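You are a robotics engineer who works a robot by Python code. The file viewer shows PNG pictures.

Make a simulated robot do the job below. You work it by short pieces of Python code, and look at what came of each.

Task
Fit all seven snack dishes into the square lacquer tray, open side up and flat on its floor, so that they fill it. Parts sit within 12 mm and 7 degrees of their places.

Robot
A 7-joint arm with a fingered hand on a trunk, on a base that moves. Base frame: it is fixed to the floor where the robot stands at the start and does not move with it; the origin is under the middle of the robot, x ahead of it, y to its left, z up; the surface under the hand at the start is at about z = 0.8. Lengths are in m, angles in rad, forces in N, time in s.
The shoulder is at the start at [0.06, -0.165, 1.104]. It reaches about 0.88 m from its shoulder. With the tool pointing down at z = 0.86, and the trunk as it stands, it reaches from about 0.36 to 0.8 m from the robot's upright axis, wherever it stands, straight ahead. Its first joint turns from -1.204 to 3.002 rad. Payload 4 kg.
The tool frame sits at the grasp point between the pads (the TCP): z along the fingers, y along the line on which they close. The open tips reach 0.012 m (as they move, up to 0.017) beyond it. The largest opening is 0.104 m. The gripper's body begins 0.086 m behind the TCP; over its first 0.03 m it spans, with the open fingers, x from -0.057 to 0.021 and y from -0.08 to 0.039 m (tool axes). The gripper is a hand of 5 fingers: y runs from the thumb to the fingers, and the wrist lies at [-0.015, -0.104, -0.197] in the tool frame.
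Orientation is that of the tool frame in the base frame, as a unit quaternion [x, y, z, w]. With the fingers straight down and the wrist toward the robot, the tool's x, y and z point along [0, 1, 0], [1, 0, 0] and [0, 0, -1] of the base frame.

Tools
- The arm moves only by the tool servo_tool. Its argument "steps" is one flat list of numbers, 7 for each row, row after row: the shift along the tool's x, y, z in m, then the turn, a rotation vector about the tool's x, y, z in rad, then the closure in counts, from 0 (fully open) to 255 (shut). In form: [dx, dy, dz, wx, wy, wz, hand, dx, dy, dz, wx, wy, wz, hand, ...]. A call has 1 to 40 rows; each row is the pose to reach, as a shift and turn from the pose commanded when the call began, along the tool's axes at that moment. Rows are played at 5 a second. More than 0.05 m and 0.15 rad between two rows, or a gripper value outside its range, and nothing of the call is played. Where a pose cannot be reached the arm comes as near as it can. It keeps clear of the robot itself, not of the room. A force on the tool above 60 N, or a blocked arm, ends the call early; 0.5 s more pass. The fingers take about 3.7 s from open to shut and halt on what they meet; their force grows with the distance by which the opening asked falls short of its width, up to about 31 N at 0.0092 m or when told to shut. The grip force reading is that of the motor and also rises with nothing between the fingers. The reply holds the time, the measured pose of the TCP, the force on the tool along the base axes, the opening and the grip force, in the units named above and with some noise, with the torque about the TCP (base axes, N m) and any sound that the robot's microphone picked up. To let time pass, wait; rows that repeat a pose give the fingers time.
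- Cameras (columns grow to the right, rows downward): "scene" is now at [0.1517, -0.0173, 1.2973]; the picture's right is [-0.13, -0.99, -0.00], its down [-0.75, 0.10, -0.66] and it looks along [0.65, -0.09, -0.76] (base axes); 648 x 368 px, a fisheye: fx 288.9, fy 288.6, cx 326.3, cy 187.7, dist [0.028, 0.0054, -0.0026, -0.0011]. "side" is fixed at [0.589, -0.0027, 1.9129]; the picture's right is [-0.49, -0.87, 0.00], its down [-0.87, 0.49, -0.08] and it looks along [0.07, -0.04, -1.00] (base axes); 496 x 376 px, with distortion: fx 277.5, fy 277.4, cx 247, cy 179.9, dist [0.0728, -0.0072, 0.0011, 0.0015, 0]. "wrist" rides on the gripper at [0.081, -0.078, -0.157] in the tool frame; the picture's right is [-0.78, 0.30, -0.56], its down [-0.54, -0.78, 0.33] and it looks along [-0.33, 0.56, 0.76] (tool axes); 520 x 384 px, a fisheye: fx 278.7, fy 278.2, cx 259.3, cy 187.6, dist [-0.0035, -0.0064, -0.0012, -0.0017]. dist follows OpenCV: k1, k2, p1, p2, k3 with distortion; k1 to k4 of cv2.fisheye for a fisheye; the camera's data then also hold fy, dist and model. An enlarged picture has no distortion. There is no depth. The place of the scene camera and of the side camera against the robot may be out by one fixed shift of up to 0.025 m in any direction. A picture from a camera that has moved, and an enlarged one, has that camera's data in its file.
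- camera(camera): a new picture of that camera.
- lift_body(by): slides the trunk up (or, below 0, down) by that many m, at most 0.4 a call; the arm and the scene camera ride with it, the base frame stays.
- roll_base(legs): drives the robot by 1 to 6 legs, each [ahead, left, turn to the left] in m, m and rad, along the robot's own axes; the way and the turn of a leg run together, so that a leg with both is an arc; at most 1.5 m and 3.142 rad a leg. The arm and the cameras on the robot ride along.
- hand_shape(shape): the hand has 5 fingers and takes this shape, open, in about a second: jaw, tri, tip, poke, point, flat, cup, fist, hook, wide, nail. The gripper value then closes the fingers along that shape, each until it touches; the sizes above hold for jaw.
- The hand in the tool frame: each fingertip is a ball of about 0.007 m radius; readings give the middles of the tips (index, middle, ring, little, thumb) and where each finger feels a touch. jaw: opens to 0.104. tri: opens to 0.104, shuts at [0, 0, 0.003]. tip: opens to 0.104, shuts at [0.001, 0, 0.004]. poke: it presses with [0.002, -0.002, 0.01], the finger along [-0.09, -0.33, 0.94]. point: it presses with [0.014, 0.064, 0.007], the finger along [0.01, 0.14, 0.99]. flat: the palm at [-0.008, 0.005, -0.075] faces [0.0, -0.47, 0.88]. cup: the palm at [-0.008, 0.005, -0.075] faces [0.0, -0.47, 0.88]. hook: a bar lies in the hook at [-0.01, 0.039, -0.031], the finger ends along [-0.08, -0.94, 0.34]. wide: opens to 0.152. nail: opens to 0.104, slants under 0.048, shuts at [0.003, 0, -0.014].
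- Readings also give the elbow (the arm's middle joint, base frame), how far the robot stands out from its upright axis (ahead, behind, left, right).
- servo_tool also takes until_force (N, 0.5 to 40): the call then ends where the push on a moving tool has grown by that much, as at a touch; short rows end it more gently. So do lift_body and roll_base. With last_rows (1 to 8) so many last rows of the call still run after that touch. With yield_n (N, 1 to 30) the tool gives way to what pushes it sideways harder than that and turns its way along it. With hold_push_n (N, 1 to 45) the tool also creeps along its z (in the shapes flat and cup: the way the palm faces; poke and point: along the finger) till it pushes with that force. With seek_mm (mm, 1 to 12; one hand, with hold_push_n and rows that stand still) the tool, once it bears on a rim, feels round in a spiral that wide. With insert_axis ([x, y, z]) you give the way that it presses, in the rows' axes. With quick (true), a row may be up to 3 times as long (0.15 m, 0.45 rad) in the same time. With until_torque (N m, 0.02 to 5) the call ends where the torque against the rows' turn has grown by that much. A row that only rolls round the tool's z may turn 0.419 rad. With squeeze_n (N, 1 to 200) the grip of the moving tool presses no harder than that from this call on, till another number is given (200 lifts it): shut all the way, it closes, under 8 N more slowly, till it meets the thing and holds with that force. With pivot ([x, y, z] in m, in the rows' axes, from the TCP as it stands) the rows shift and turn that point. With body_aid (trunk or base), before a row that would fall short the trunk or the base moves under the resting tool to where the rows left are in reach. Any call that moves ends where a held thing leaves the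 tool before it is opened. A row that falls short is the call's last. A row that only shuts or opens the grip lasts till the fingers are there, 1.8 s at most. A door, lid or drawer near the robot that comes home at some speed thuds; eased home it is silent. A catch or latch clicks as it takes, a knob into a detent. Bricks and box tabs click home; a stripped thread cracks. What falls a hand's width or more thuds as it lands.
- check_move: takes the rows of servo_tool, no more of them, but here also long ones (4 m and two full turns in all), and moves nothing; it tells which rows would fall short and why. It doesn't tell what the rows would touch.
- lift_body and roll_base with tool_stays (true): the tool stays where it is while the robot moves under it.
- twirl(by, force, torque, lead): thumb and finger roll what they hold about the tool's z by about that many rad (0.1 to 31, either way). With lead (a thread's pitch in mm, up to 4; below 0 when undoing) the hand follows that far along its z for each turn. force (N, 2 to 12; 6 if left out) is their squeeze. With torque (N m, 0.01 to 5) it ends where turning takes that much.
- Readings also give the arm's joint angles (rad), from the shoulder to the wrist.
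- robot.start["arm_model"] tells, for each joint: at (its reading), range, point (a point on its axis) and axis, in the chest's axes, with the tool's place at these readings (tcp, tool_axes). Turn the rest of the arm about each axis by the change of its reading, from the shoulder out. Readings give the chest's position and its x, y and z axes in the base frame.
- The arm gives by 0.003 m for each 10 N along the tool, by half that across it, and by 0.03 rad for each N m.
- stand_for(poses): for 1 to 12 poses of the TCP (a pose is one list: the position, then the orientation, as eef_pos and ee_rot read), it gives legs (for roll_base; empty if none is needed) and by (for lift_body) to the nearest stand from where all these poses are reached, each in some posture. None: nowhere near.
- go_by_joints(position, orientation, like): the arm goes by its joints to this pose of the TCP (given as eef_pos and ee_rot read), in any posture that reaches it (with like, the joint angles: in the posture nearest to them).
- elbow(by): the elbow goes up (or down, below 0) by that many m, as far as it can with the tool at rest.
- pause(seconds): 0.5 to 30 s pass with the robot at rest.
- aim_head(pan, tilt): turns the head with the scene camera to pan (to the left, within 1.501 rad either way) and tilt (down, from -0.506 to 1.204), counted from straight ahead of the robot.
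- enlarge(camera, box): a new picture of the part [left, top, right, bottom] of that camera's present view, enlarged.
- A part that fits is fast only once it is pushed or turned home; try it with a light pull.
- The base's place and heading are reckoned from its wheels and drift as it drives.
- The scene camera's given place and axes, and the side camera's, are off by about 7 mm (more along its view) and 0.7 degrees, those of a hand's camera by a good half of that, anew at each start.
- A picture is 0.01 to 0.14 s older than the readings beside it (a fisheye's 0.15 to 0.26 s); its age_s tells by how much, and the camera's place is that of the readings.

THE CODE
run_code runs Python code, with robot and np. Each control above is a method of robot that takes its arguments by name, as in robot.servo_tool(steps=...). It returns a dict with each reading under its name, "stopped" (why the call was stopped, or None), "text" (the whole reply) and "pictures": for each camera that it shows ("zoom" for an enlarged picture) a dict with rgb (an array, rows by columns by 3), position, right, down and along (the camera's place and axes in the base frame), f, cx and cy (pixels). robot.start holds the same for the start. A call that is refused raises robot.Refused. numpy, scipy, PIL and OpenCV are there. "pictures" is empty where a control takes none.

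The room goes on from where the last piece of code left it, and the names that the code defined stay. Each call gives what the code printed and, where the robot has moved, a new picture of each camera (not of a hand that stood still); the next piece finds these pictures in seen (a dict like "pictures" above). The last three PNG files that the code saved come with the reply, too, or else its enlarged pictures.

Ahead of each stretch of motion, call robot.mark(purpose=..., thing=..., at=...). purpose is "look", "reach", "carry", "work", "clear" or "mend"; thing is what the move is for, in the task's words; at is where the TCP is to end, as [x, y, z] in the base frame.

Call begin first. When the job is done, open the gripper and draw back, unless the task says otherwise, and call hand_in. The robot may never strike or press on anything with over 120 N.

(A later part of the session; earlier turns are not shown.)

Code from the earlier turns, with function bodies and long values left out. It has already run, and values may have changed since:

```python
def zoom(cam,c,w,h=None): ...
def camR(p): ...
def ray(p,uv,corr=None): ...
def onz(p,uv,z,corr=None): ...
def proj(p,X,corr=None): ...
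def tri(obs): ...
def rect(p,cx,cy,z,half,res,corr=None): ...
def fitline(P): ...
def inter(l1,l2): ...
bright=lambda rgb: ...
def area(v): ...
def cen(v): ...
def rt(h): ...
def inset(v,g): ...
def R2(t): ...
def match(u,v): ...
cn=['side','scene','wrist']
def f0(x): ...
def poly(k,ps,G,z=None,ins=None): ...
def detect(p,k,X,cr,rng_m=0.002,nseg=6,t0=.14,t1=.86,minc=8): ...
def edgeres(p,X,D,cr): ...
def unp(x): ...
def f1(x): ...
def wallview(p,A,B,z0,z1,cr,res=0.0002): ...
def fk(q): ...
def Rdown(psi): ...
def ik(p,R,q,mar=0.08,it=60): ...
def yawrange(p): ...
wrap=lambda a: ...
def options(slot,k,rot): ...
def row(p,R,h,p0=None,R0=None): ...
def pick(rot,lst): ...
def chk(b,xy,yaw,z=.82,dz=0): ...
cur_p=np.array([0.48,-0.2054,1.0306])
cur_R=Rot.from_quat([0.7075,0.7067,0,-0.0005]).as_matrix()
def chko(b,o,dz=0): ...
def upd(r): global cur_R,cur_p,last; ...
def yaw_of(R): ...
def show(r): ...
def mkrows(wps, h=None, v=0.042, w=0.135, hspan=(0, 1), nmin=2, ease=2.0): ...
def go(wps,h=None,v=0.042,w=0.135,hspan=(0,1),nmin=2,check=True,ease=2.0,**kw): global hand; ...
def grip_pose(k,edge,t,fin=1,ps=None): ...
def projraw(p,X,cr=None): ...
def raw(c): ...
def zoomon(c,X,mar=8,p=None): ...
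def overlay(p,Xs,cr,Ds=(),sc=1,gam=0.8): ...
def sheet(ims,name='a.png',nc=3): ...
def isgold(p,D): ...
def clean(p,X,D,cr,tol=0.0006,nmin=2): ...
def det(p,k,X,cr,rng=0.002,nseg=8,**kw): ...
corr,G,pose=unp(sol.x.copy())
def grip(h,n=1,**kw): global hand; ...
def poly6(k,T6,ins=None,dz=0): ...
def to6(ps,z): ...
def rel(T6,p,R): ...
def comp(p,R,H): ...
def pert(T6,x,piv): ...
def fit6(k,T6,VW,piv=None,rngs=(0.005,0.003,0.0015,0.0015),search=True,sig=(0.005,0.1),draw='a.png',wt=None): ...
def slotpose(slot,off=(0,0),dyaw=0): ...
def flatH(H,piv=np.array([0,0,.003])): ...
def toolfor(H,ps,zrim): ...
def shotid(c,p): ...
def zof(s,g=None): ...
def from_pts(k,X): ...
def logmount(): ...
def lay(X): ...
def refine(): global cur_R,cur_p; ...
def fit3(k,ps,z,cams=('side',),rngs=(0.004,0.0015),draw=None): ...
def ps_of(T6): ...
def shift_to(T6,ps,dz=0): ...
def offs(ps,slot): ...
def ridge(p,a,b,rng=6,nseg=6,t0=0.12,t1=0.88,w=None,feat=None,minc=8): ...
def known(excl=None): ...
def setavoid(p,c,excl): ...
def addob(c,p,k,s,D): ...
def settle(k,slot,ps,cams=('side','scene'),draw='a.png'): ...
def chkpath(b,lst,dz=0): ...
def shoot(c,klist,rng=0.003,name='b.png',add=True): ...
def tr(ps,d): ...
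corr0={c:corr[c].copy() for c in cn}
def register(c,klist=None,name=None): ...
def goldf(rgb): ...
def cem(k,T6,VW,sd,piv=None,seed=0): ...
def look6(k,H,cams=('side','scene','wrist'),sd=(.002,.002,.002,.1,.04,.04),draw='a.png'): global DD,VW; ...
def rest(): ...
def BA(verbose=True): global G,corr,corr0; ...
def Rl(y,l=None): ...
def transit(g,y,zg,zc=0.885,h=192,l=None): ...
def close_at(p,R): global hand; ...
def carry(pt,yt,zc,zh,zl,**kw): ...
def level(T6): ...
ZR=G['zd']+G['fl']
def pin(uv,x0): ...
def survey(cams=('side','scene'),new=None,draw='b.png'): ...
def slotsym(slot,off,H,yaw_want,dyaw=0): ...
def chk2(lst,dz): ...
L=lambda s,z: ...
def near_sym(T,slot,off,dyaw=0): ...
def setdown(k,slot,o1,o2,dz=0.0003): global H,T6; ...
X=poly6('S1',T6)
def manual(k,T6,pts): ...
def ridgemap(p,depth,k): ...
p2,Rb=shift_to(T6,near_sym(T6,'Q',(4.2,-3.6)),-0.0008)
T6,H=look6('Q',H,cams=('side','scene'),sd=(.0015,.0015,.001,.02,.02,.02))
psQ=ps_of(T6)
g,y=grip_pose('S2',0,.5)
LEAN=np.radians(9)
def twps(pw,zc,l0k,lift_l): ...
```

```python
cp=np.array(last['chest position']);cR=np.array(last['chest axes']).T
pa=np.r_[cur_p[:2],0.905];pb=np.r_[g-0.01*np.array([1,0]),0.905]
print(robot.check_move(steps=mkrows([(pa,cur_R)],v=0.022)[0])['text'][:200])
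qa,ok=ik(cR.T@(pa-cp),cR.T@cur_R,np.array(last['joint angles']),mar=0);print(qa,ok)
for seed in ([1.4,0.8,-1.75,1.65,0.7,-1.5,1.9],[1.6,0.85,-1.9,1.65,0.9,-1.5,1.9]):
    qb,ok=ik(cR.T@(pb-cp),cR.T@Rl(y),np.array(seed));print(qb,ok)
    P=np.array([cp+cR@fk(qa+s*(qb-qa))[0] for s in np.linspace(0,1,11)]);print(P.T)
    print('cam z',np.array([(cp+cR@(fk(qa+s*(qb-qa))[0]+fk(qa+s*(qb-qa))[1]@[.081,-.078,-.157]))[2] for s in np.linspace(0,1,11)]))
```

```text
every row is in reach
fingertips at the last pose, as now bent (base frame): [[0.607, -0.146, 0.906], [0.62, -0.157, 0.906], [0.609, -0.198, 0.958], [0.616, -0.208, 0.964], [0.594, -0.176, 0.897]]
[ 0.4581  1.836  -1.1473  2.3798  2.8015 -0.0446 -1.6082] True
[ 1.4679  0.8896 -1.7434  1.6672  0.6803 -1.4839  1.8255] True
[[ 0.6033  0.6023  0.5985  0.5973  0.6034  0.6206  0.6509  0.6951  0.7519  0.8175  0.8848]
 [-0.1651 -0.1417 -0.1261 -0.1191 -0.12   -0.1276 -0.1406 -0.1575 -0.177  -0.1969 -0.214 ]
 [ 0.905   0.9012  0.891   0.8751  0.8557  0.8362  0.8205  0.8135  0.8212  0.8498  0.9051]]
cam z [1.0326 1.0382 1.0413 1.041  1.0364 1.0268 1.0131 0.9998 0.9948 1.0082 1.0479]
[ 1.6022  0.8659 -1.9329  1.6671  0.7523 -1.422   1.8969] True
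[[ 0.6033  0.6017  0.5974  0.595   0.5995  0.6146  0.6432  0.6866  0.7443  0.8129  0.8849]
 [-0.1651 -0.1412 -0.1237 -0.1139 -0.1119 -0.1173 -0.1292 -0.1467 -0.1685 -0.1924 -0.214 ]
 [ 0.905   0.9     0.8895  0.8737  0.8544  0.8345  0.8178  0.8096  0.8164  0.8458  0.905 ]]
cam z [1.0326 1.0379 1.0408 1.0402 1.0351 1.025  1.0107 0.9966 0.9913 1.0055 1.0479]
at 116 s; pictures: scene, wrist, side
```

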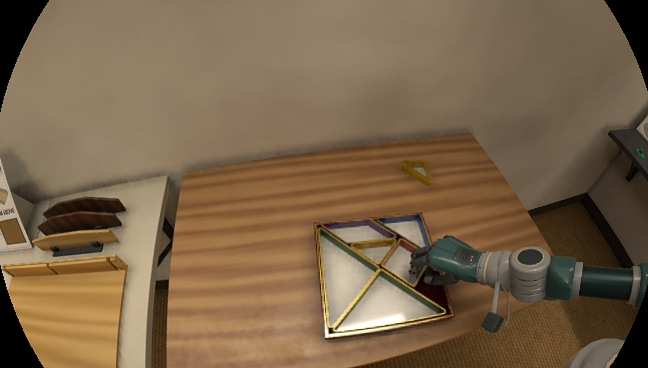

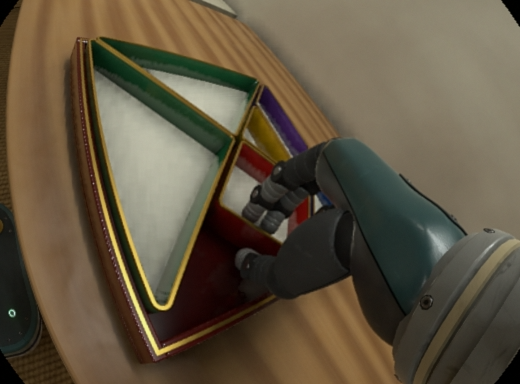

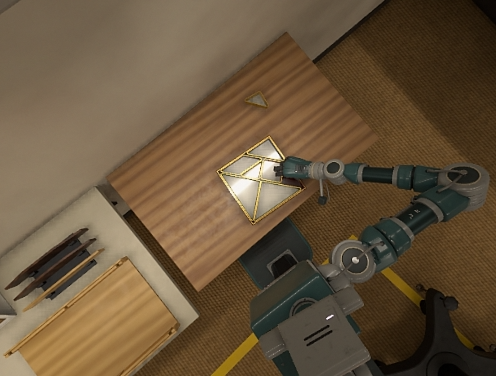

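```python
def twps(dy1,side,zc,l1):
    p0=cur_p.copy();R0=cur_R.copy();y0=yaw_of(R0);l0=np.arcsin(R0[2,1])
    L=lambda s,z,sy,e=0,sd=0,l=None:(np.r_[p0[:2]+s*(g-p0[:2])+[0,sd],z],Rl(y0+sy*(y-y0)+e,l0+s*(LEAN-l0) if l is None else l))
    return [(np.r_[p0[:2],0.862],Rl(y0+dy1*.3,l0)),L(.15,zc,0,dy1,side,l1),L(.45,zc,.33,0,side,l1),L(.8,zc,.78),L(1,0.862,1),L(1,.825,1)]
good=[]
for dy1 in (0,0.08,0.2):
    for side in (0,-0.03,0.03):
        for l1 in (0.3,0.15,0.0):
            rows,_=mkrows(twps(dy1,side,.88,l1),205,v=0.028,w=0.135)
            n=len(rows)//7
            t=robot.check_move(steps=rows)['text'].split('\n')[0]
            print(dy1,side,l1,n,t[:30],t[t.find('('):][:90] if '(' in t else '')
            if t.startswith('every'):good.append((dy1,side,l1))
```

```text
0 0 0.3 18 would fall short: row 10, 11,  (row 10: joint 2, 5 at its end (1 is at the shoulder); short by 0.01 m and 0.087 rad; anot
0 0 0.15 18 would fall short: row 10, 11,  (row 10: joint 2, 5 at its end (1 is at the shoulder); short by 0.02 m and 0.14 rad; anoth
0 0 0.0 18 would fall short: row 9, 10, 1 (row 9: joint 2, 5 at its end (1 is at the shoulder); short by 0.013 m and 0.105 rad; anot
0 -0.03 0.3 21 would fall short: row 12, 13,  (row 12: joint 2, 5 at its end (1 is at the shoulder); short by 0.006 m and 0.052 rad; ano
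0 -0.03 0.15 21 would fall short: row 12, 13,  (row 12: joint 2, 5 at its end (1 is at the shoulder); short by 0.013 m and 0.105 rad; ano
0 -0.03 0.0 21 would fall short: row 11, 12,  (row 11: joint 2, 5 at its end (1 is at the shoulder); short by 0.009 m and 0.07 rad; anot
0 0.03 0.3 18 would fall short: row 10, 11,  (row 10: joint 2, 5 at its end (1 is at the shoulder); short by 0.022 m and 0.14 rad; anot
0 0.03 0.15 18 would fall short: row 9, 10, 1 (row 9: joint 2, 5 at its end (1 is at the shoulder); short by 0.01 m and 0.087 rad; anoth
0 0.03 0.0 18 would fall short: row 8, 9, 10 (row 8: joint 2, 5 at its end (1 is at the shoulder); short by 0.014 m and 0.087 rad; anot
0.08 0 0.3 18 every row is in reach 
0.08 0 0.15 18 would fall short: row 10, 11,  (row 10: joint 2, 5 at its end (1 is at the shoulder); short by 0.017 m and 0.122 rad; ano
0.08 0 0.0 19 would fall short: row 10, 11,  (row 10: joint 2, 5 at its end (1 is at the shoulder); short by 0.018 m and 0.14 rad; anot
0.08 -0.03 0.3 22 would fall short: row 13, 14,  (row 13: joint 2, 5 at its end (1 is at the shoulder); short by 0.008 m and 0.07 rad; anot
0.08 -0.03 0.15 22 would fall short: row 13, 14,  (row 13: joint 2, 5 at its end (1 is at the shoulder); short by 0.015 m and 0.122 rad; ano
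0.08 -0.03 0.0 21 would fall short: row 12, 13,  (row 12: joint 2, 5 at its end (1 is at the shoulder); short by 0.017 m and 0.14 rad; anot
0.08 0.03 0.3 18 would fall short: row 10, 11,  (row 10: joint 2, 5 at its end (1 is at the shoulder); short by 0.015 m and 0.105 rad; ano
0.08 0.03 0.15 18 would fall short: row 9, 10, 1 (row 9: joint 2, 5 at its end (1 is at the shoulder); short by 0.007 m and 0.052 rad; anot
0.08 0.03 0.0 19 every row is in reach 
0.2 0 0.3 19 every row is in reach 
0.2 0 0.15 19 every row is in reach 
0.2 0 0.0 20 every row is in reach 
0.2 -0.03 0.3 19 would fall short: row 12, 13,  (row 12: joint 2, 5 at its end (1 is at the shoulder); short by 0.019 m and 0.14 rad; anot
0.2 -0.03 0.15 19 every row is in reach 
0.2 -0.03 0.0 20 every row is in reach 
0.2 0.03 0.3 19 every row is in reach 
0.2 0.03 0.15 19 every row is in reach 
0.2 0.03 0.0 20 would fall short: row 18, 19,  (row 18: joint 1, 2 at its end (1 is at the shoulder); short by 0.016 m and 0.105 rad; ano
at 116 s; pictures: scene, wrist, side
```

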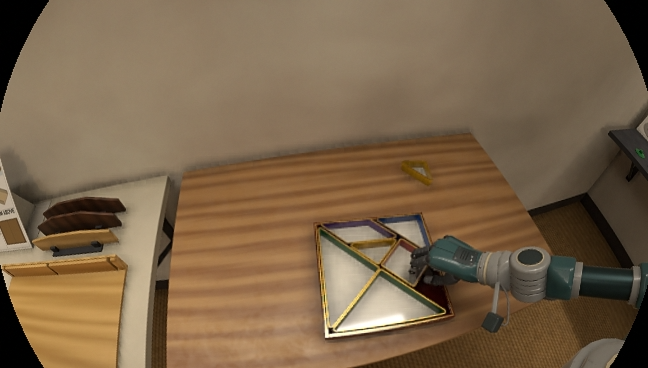

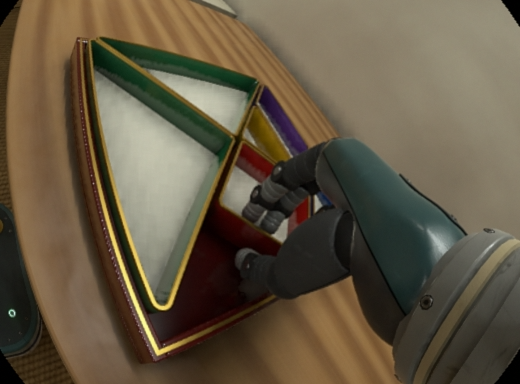

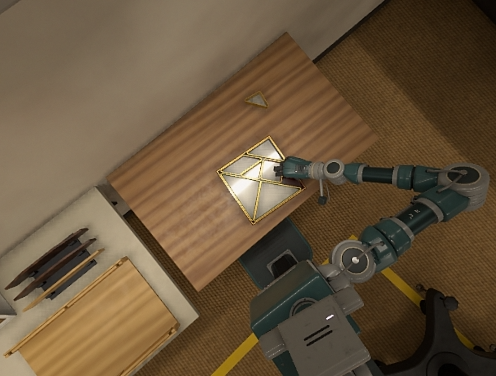

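```python
W=twps(0.2,0,0.89,0.2)
print(robot.check_move(steps=mkrows(W,205,v=0.028,w=0.135)[0])['text'][:100])
robot.mark(purpose='clear',thing='red square dish',at=[float(v) for v in W[1][0]])
r=go(W[:2],v=0.02,w=0.1);refine()
robot.mark(purpose='reach',thing='second small yellow triangular dish',at=[float(g[0]),float(g[1]),0.823])
r=go(W[2:],h=205,v=0.028,w=0.135)
refine();print('err',cur_p-np.r_[g,.825])
corr['wrist']=corr0['wrist'].copy()
survey(new=('Q','Q',psQ))
X=poly('S2',pose['S2'],G);sheet([overlay(zoomon(c,X,mar=12),[X],corr[c]) for c in cn])
```

```text
every row is in reach
fingertips at the last pose, as now bent (base frame): [[0.913, -0.219, 0.823]
rows 6 t 118.1 stop None p [0.6486, -0.1724, 0.8895] yaw 62.2 z [ 0.089  0.171 -0.981] F [-0.1, -0.1, 0.2] T [-0.03, -0.03, 0.03] w 0.0192 gf 0.1
   tips [[0.0093, 0.0153, 0.0043], [-0.0082, 0.0164, 0.0043], [-0.0008, -0.0172, 0.0026]] q [0.365, 1.658, -0.852, 2.18, 2.046, -0.412, -0.902] chest [0.2415, 0.0129, 1.1876] {"joints allow a turn about the tool's z of": [0.175, -3.142]}
rows 16 t 122.4 stop None p [0.8962, -0.2117, 0.8246] yaw -44.1 z [ 0.111 -0.104 -0.988] F [-0.3, 0.2, -0.2] T [-0.02, 0.02, 0.0] w 0.021 gf 0.0
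   tips [[0.0074, 0.0173, 0.0036], [-0.0083, 0.0173, 0.0034], [-0.0001, -0.0181, 0.0029]] q [0.674, 0.656, -0.74, 1.543, 0.101, -1.553, 1.389] chest [0.2427, 0.0162, 1.1871] {"joints allow a turn about the tool's z of": [1.92, -2.967]}
err [0.0017 0.0019 0.0003]
reg scene [-0.3 -0.7  0.2 -0.7  0.3  0.5] 203 0.16
tray {'side': 34, 'scene': 29} 0.15 [ 0.15  0.05 -0.  ]
L1 {'side': 27, 'scene': 30} 0.19 [ 2.08  2.54 -0.12]
L2 {'side': 29, 'scene': 30} 0.06 [2.43 2.16 0.17]
M {'side': 26, 'scene': 13} 0.11 [-1.94 -1.59  0.04]
P {'side': 40, 'scene': 30} 0.11 [ 2.54 -1.68 -0.01]
S1 {'side': 30, 'scene': 30} 0.08 [ 5.32 -2.71 -0.19]
Q {'side': 40, 'scene': 40} 0.07 [ 3.31 -3.16 -0.14]
at 122 s; pictures: scene, wrist, side, b.png, a.png
```

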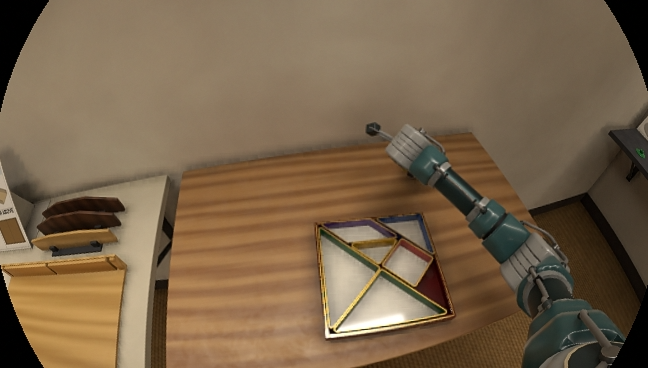

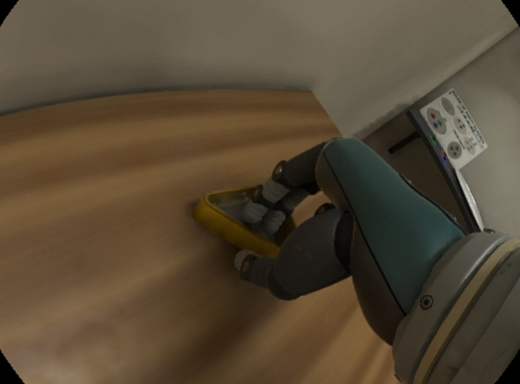

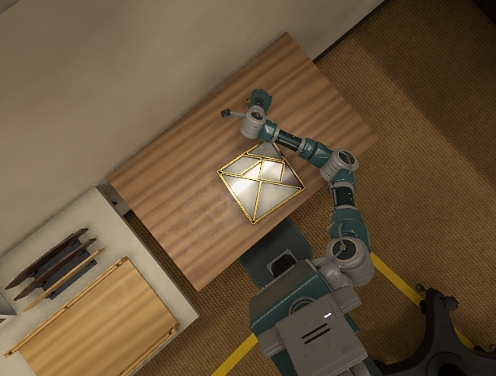

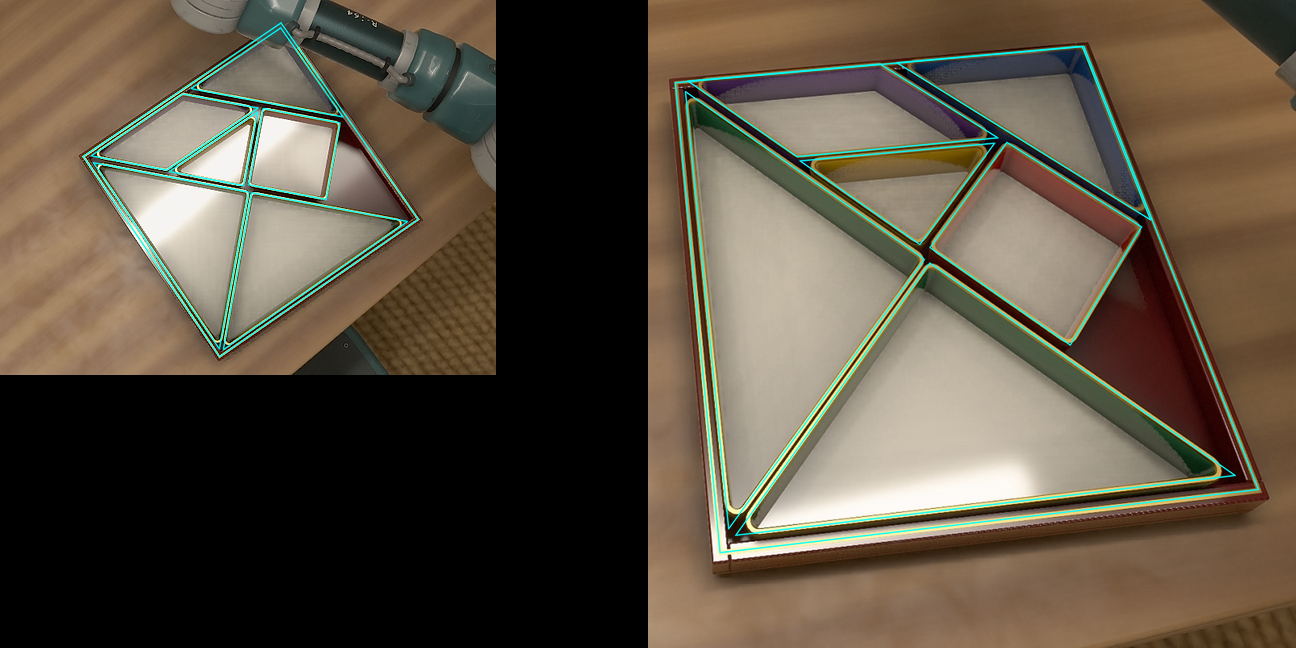

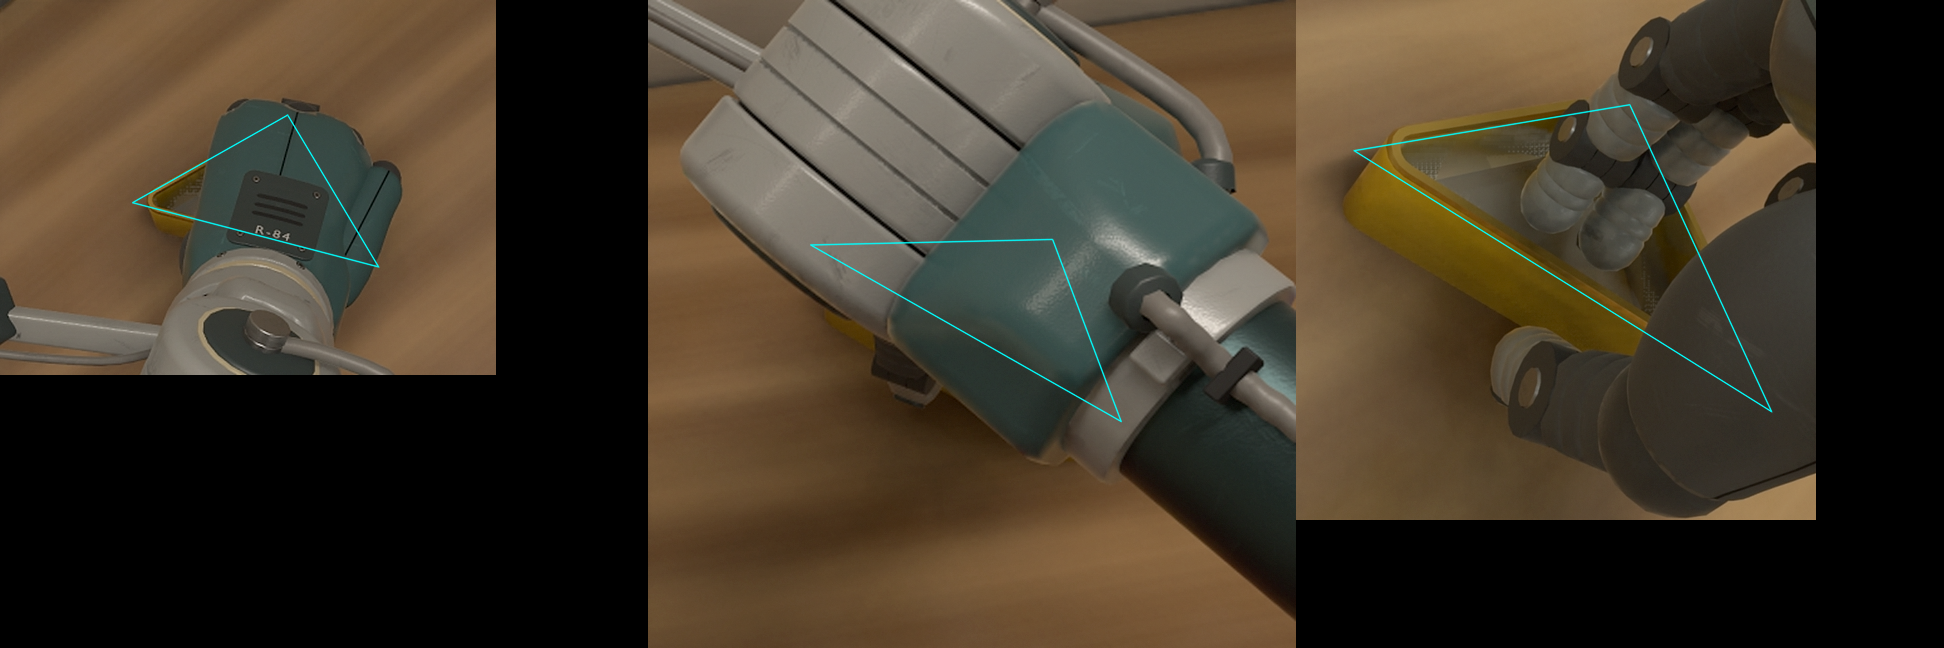

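```python
r=close_at(np.r_[g,0.8235],Rl(y))
assert r['grasp_force']>20
H=rel(to6(pose['S2'],G['zd']),cur_p,cur_R);print(poly6('S2',H))
pt,Rt=toolfor(H,slotpose('Sa',(2.4,-1.1)),ZR);yt=yaw_of(Rt);print(pt,np.degrees(yt))
def cw(pw,zc=0.888,zh=0.872,lm=None):
    p0=cur_p.copy();y0=yaw_of(cur_R);L=lambda s,z:(np.r_[p0[:2]+s**pw*(pt[:2]-p0[:2]),z],Rl(y0+s*(yt-y0)))
    return [L(0,.862),L(.15,zc),L(.5,zc),L(.85,zc),L(1,zh)]
for pw in (0.8,1,1.3,1.7):
    rows,_=mkrows(cw(pw),v=0.028,w=0.12,ease=2.5);n=len(rows)//7
    for z in (.86,.85,.84,.833,.85,.87,.9): rows+=[float(v) for v in row(np.r_[pt[:2],z],Rl(yt),255)]
    print(pw,n,robot.check_move(steps=rows)['text'].split('\n')[0][:200])
X=poly6('S2',comp(cur_p,cur_R,H));sheet([overlay(zoomon('wrist',X,mar=10),[X],corr['wrist'],sc=2,gam=.65)])
```

```text
t 123.9 stop None p [0.8942, -0.2161, 0.8219] yaw -44.3 z [ 0.108 -0.112 -0.988] F [-1.0, 0.0, -0.2] T [-0.06, 0.02, 0.0] w 0.0 gf 31.1
   tips [[0.01, 0.0044, 0.0046], [-0.0088, 0.0053, 0.0043], [0.0009, -0.0078, 0.0026]] q [0.67, 0.658, -0.742, 1.539, 0.093, -1.559, 1.395] chest [0.2428, 0.0161, 1.187] {'touch': [[0.0095, -0.0006, 0.0039], [-0.008, 0.0006, 0.0027], None, None, [0.0017, -0.0029, 0.0025]], "joints allow a turn about the tool's z of": [1.92, -2.967]}
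[[ 0.0557  0.0003 -0.0041]
 [-0.0539  0.0004 -0.0038]
 [ 0.001   0.0545  0.0046]]
[ 0.5749 -0.1995  0.8302] 94.7948760711602
0.8 22 every row is in reach
1 22 every row is in reach
1.3 22 every row is in reach
1.7 22 every row is in reach
at 124 s; pictures: scene, wrist, side, a.png
```

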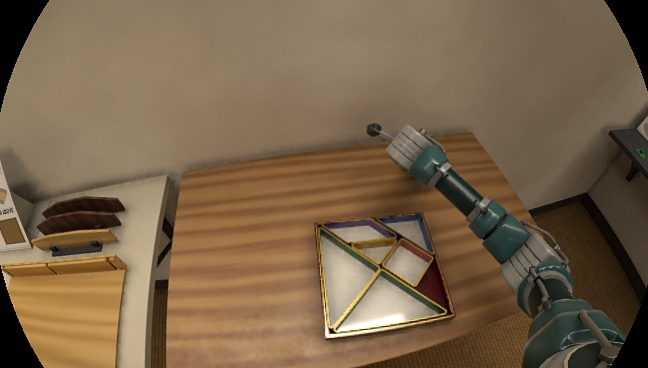

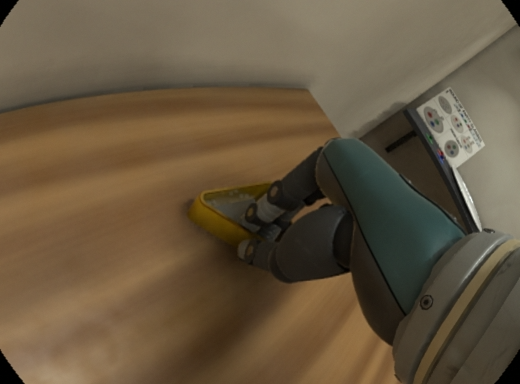

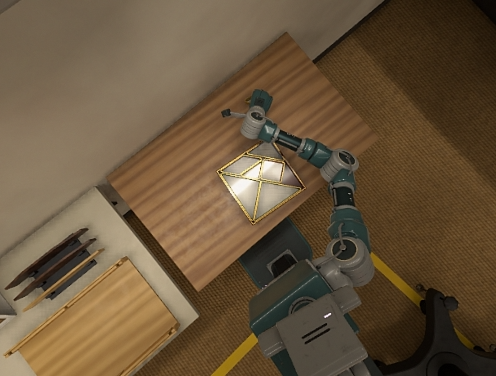

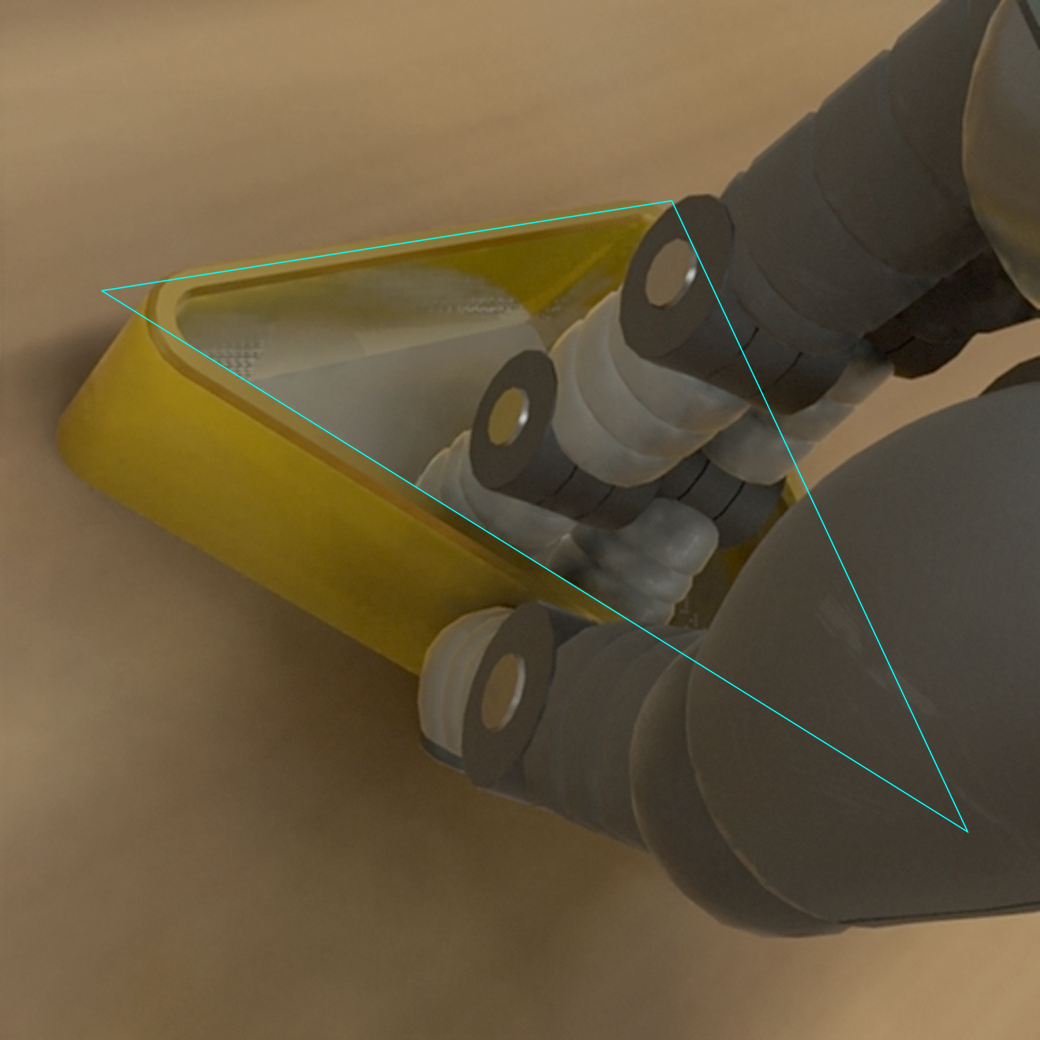

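```python
robot.mark(purpose='carry',thing='second small yellow triangular dish',at=[float(pt[0]),float(pt[1]),0.835])
r=go(cw(1.15),v=0.028,w=0.12,ease=2.5)
rest();register('scene');register('wrist')
Hg=pert(H,np.r_[0,-.001,0,np.radians(4),0,0],np.array([0,0,.003]))
T6,H=look6('S2',Hg,sd=(.002,.002,.002,.05,.03,.04));print(lay(poly6('S2',T6,.0007)),lay(poly6('S2',T6,.0022,-.026)),offs(ps_of(T6),'Sa'),offs(ps_of(level(T6)),'Sa'))
```

```text
rows 22 t 128.6 stop None p [0.5747, -0.2, 0.8696] yaw 94.8 z [-0.009  0.159 -0.987] F [0.5, -0.1, -0.3] T [-0.04, 0.01, 0.03] w 0.0 gf 30.8
   tips [[0.0085, 0.0042, 0.0043], [-0.0089, 0.0055, 0.0047], [-0.001, -0.0066, 0.0036]] q [0.393, 1.672, -0.927, 2.098, 2.334, -0.84, -1.614] chest [0.2423, 0.014, 1.1882] {'touch': [[0.0075, 0.0, 0.0036], [-0.0091, 0.0012, 0.0034], None, None, [0.0001, -0.0026, 0.0034]], "joints allow a turn about the tool's z of": [1.222, -2.618]}
rest [ 0.5743 -0.1994  0.8704] yaw 94.71 [-0.0115  0.1596 -0.9871] F [0.5, 0.1, -1.0] [0.16, -0.1, -0.78] T [-0.02, 0.02, 0.02]
reg scene [-0.3 -0.5  0.5 -0.7  0.3  0.4] 203 0.11
reg wrist [-0.2  0.7  1.1  3.   2.8 -1.2] 67 0.24
cem [917, 918, 921] [ 0.7  0.4 -0.5] [-1.9  0.3 -1.3]
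fit {'side': (22, 0.04), 'scene': (21, 0.01), 'wrist': (12, 0.11)} c [ 0.5711 -0.1817  0.874 ] yaw 6.28 tilt 2.2 bottom z [0.849  0.8482 0.8467]
in hand [[0.056, -0.0006, -0.005], [-0.0535, 0.0022, -0.0035], [0.0027, 0.0545, 0.0066]]
[[-117.0466  117.3361]
 [-114.1875    1.5351]
 [ -57.7567   60.8815]] [[-116.4481  113.9339]
 [-113.7678    5.3732]
 [ -60.8652   61.009 ]] [2.88 0.3  1.42] [2.62 0.35 1.42]
at 129 s; pictures: scene, wrist, side, a.png
```

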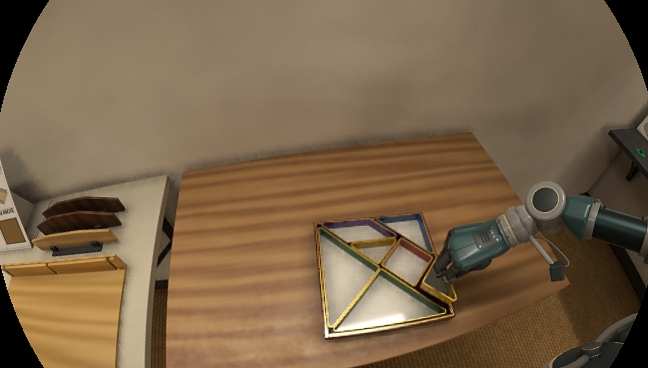

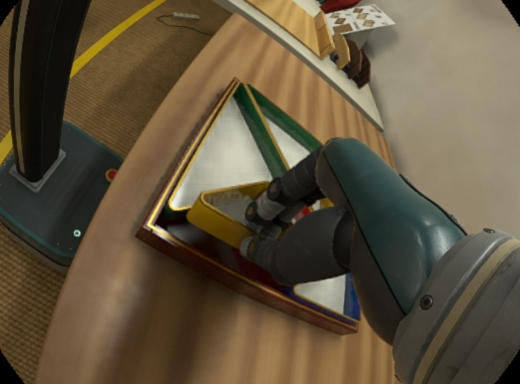

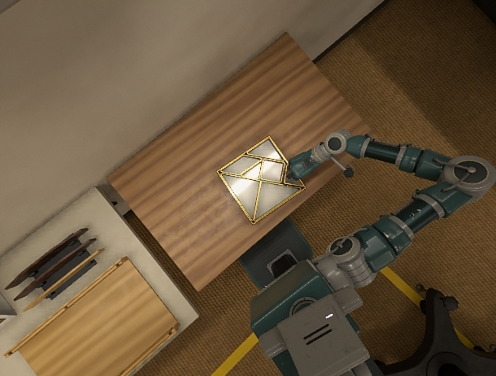

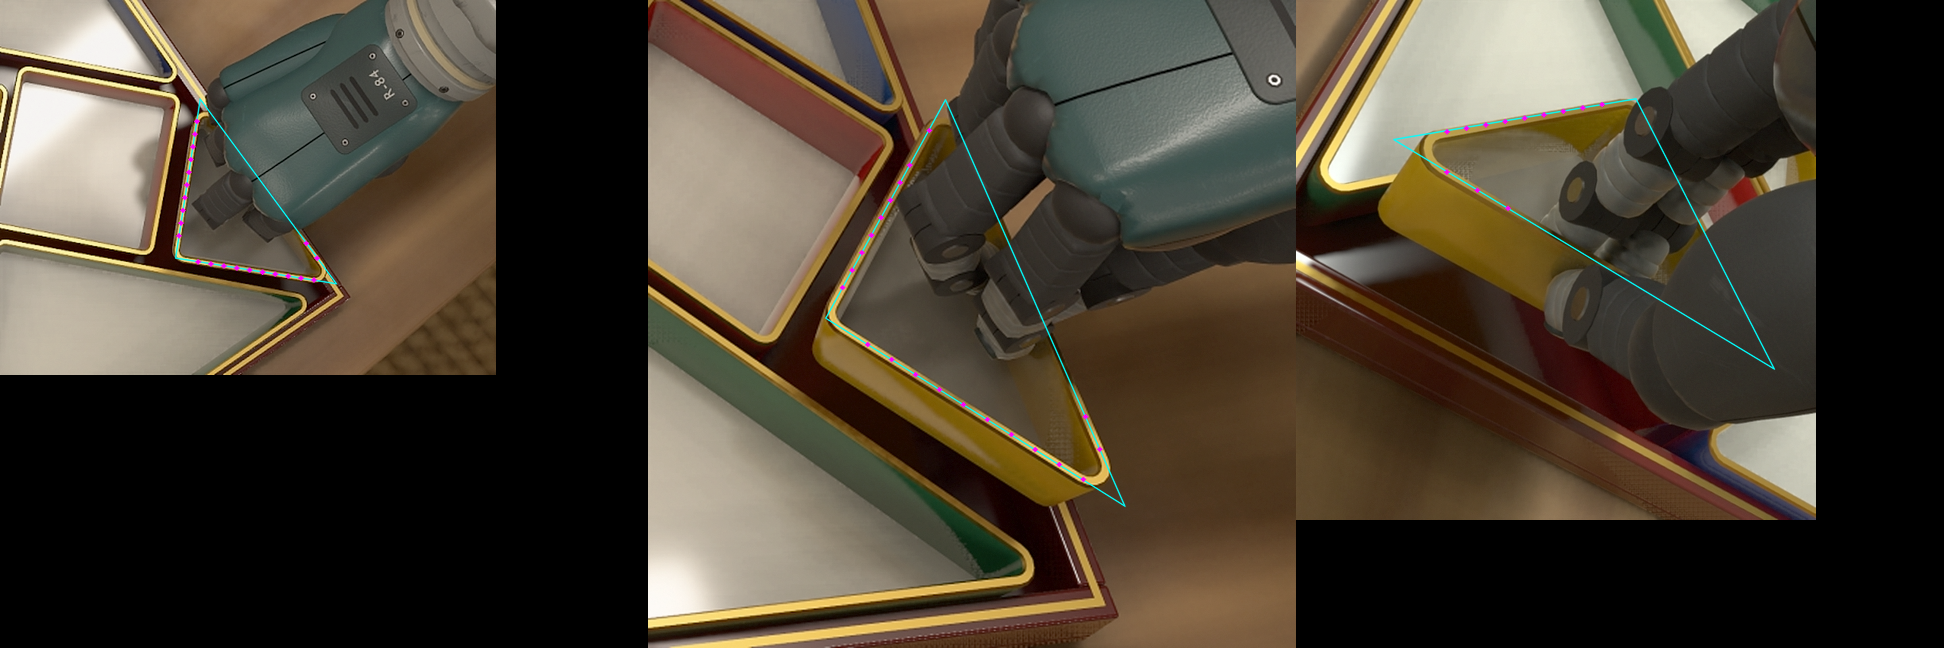

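```python
p1,R1=shift_to(T6,near_sym(T6,'Sa',(2.5,-1.0)));y1=yaw_of(R1)
r=go([(np.r_[p1[:2],0.862],R1),(np.r_[p1[:2],0.846],Rl(y1,np.radians(6))),(np.r_[p1[:2],0.8365],Rl(y1,np.radians(3.5)))],v=0.004,w=0.02,until_force=3)
rest();register('scene');register('wrist')
T6,H=look6('S2',H,sd=(.0015,.0015,.0015,.03,.02,.02));print(lay(poly6('S2',T6,.0007)),lay(poly6('S2',T6,.0022,-.026)),offs(ps_of(T6),'Sa'))
```

```text
rows 10 t 131.4 stop None p [0.5754, -0.1974, 0.8392] yaw 93.2 z [-0.002  0.06  -0.998] F [0.3, -0.1, 0.4] T [0.0, 0.04, 0.02] w 0.0 gf 30.9
   tips [[0.0077, 0.0036, 0.0041], [-0.0089, 0.0055, 0.0047], [-0.0002, -0.0072, 0.0012]] q [0.358, 1.609, -0.923, 2.114, 2.101, -0.782, -1.429] chest [0.2424, 0.014, 1.1883] {'touch': [[0.0078, 0.001, 0.004], [-0.0096, 0.0007, 0.0037], None, None, [0.0017, -0.0032, 0.0035]], "joints allow a turn about the tool's z of": [0.524, -2.793]}
rest [ 0.5753 -0.1988  0.8395] yaw 93.15 [-0.0027  0.0601 -0.9982] F [0.4, -0.5, -0.7] [0.35, -0.2, -0.16] T [0.01, 0.01, -0.03]
reg scene [-0.4 -0.4  0.4 -0.4  0.3  0.4] 204 0.11
reg wrist [0.1 0.2 1.2 2.7 1.1 0.4] 71 0.14
cem [1013, 1014, 1008] [0.1 0.4 2.4] [0.8 2.7 1.1]
fit {'side': (22, 0.02), 'scene': (22, 0.08), 'wrist': (12, 0.14)} c [ 0.5725 -0.1803  0.8402] yaw 3.99 tilt 8.5 bottom z [0.8187 0.8148 0.8097]
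in hand [[0.0562, 0.0006, -0.0055], [-0.0533, 0.0016, -0.001], [0.0024, 0.0548, 0.0078]]
[[-113.1506  116.529 ]
 [-115.2255    0.7982]
 [ -56.8583   57.9607]] [[-115.4035  113.9756]
 [-117.3486    5.4806]
 [ -62.6307   59.0692]] [ 4.14 -1.18 -0.87]
at 132 s; pictures: scene, wrist, side, a.png
```

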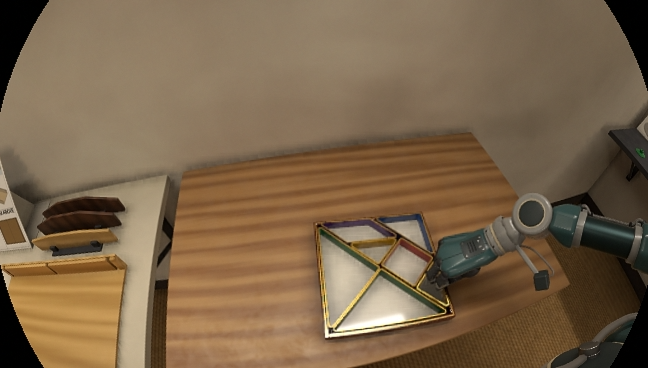

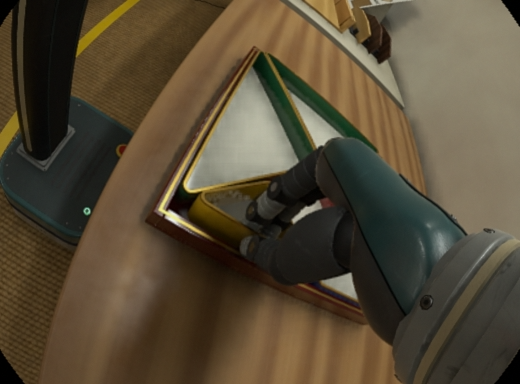

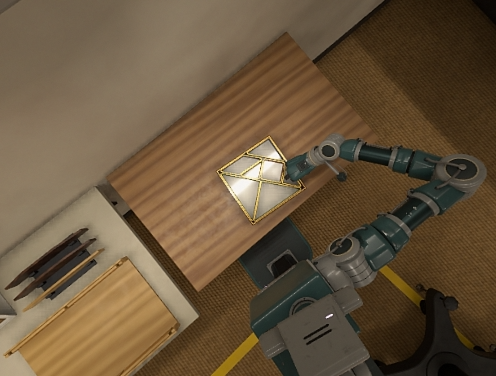

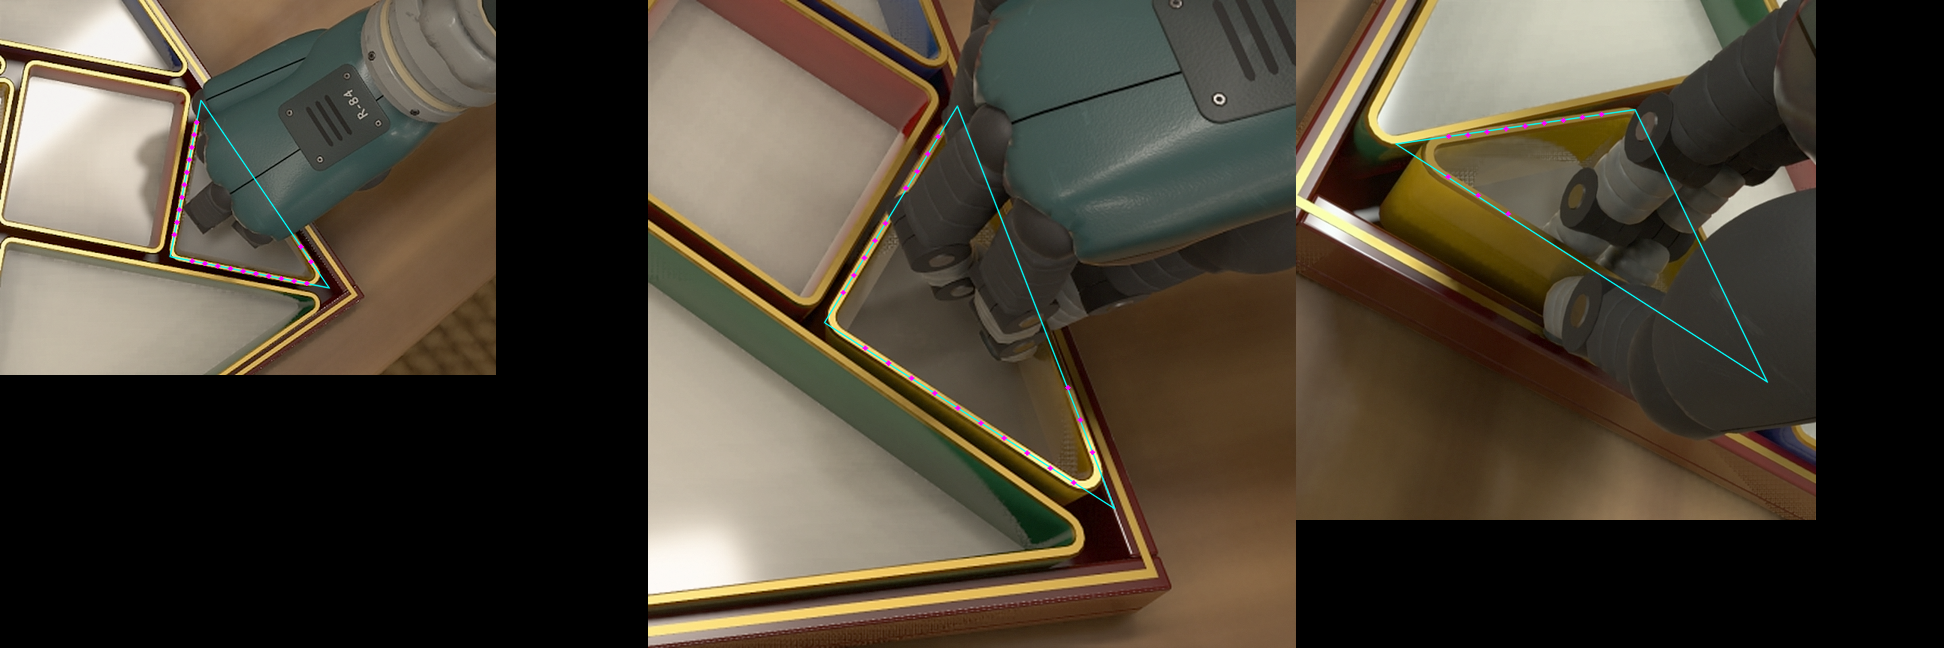

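```python
r=go([(cur_p+[0,-0.0005,-0.004],cur_R)],v=0.002,nmin=3,until_force=2.5);refine()
psS2=ps_of(T6)
pe=np.array([0.56,-0.33,0.96])
robot.mark(purpose='clear',thing='second small yellow triangular dish',at=[float(v) for v in pe])
r=grip(215);refine()
X=poly6('S2',T6);sheet([overlay(zoomon(c,X,mar=12),[],corr[c]) for c in cn],'c.png')
```

```text
rows 3 t 133.0 stop stopped in row 3: the force on the tool changed by as much as was asked; the commanded pose now lies on the row's line, as far along as the tool got p [0.575, -0.1981, 0.8384] yaw 93.2 z [-0.004  0.06  -0.998] F [-0.5, 0.1, -0.3] T [-0.02, 0.01, 0.0] w 0.0 gf 31.6
   tips [[0.0083, 0.0048, 0.0044], [-0.0089, 0.0055, 0.0047], [0.0012, -0.0069, 0.0021]] q [0.358, 1.611, -0.922, 2.112, 2.105, -0.782, -1.433] chest [0.2423, 0.0141, 1.1882] {'touch': [[0.0078, 0.0006, 0.0038], [-0.009, 0.001, 0.0036], None, None, [0.001, -0.0024, 0.0033]], "joints allow a turn about the tool's z of": [0.524, -2.793], 'stopped in row 3': "the force on the tool changed by as much as was asked; the commanded pose now lies on the row's line, as far along as the tool got"}
t 134.5 stop None p [0.575, -0.198, 0.8386] yaw 93.2 z [-0.004  0.06  -0.998] F [0.0, 0.9, 0.3] T [0.01, 0.0, 0.05] w 0.0185 gf 0.1
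   tips [[0.009, 0.0169, 0.0039], [-0.0089, 0.0151, 0.0039], [-0.0002, -0.0154, 0.0033]] q [0.358, 1.611, -0.922, 2.112, 2.107, -0.782, -1.433] chest [0.2423, 0.0141, 1.1882] {'mean force': [0.23, 0.33, 0.2], "joints allow a turn about the tool's z of": [0.524, -2.793]}
at 134 s; pictures: scene, wrist, side, c.png
```

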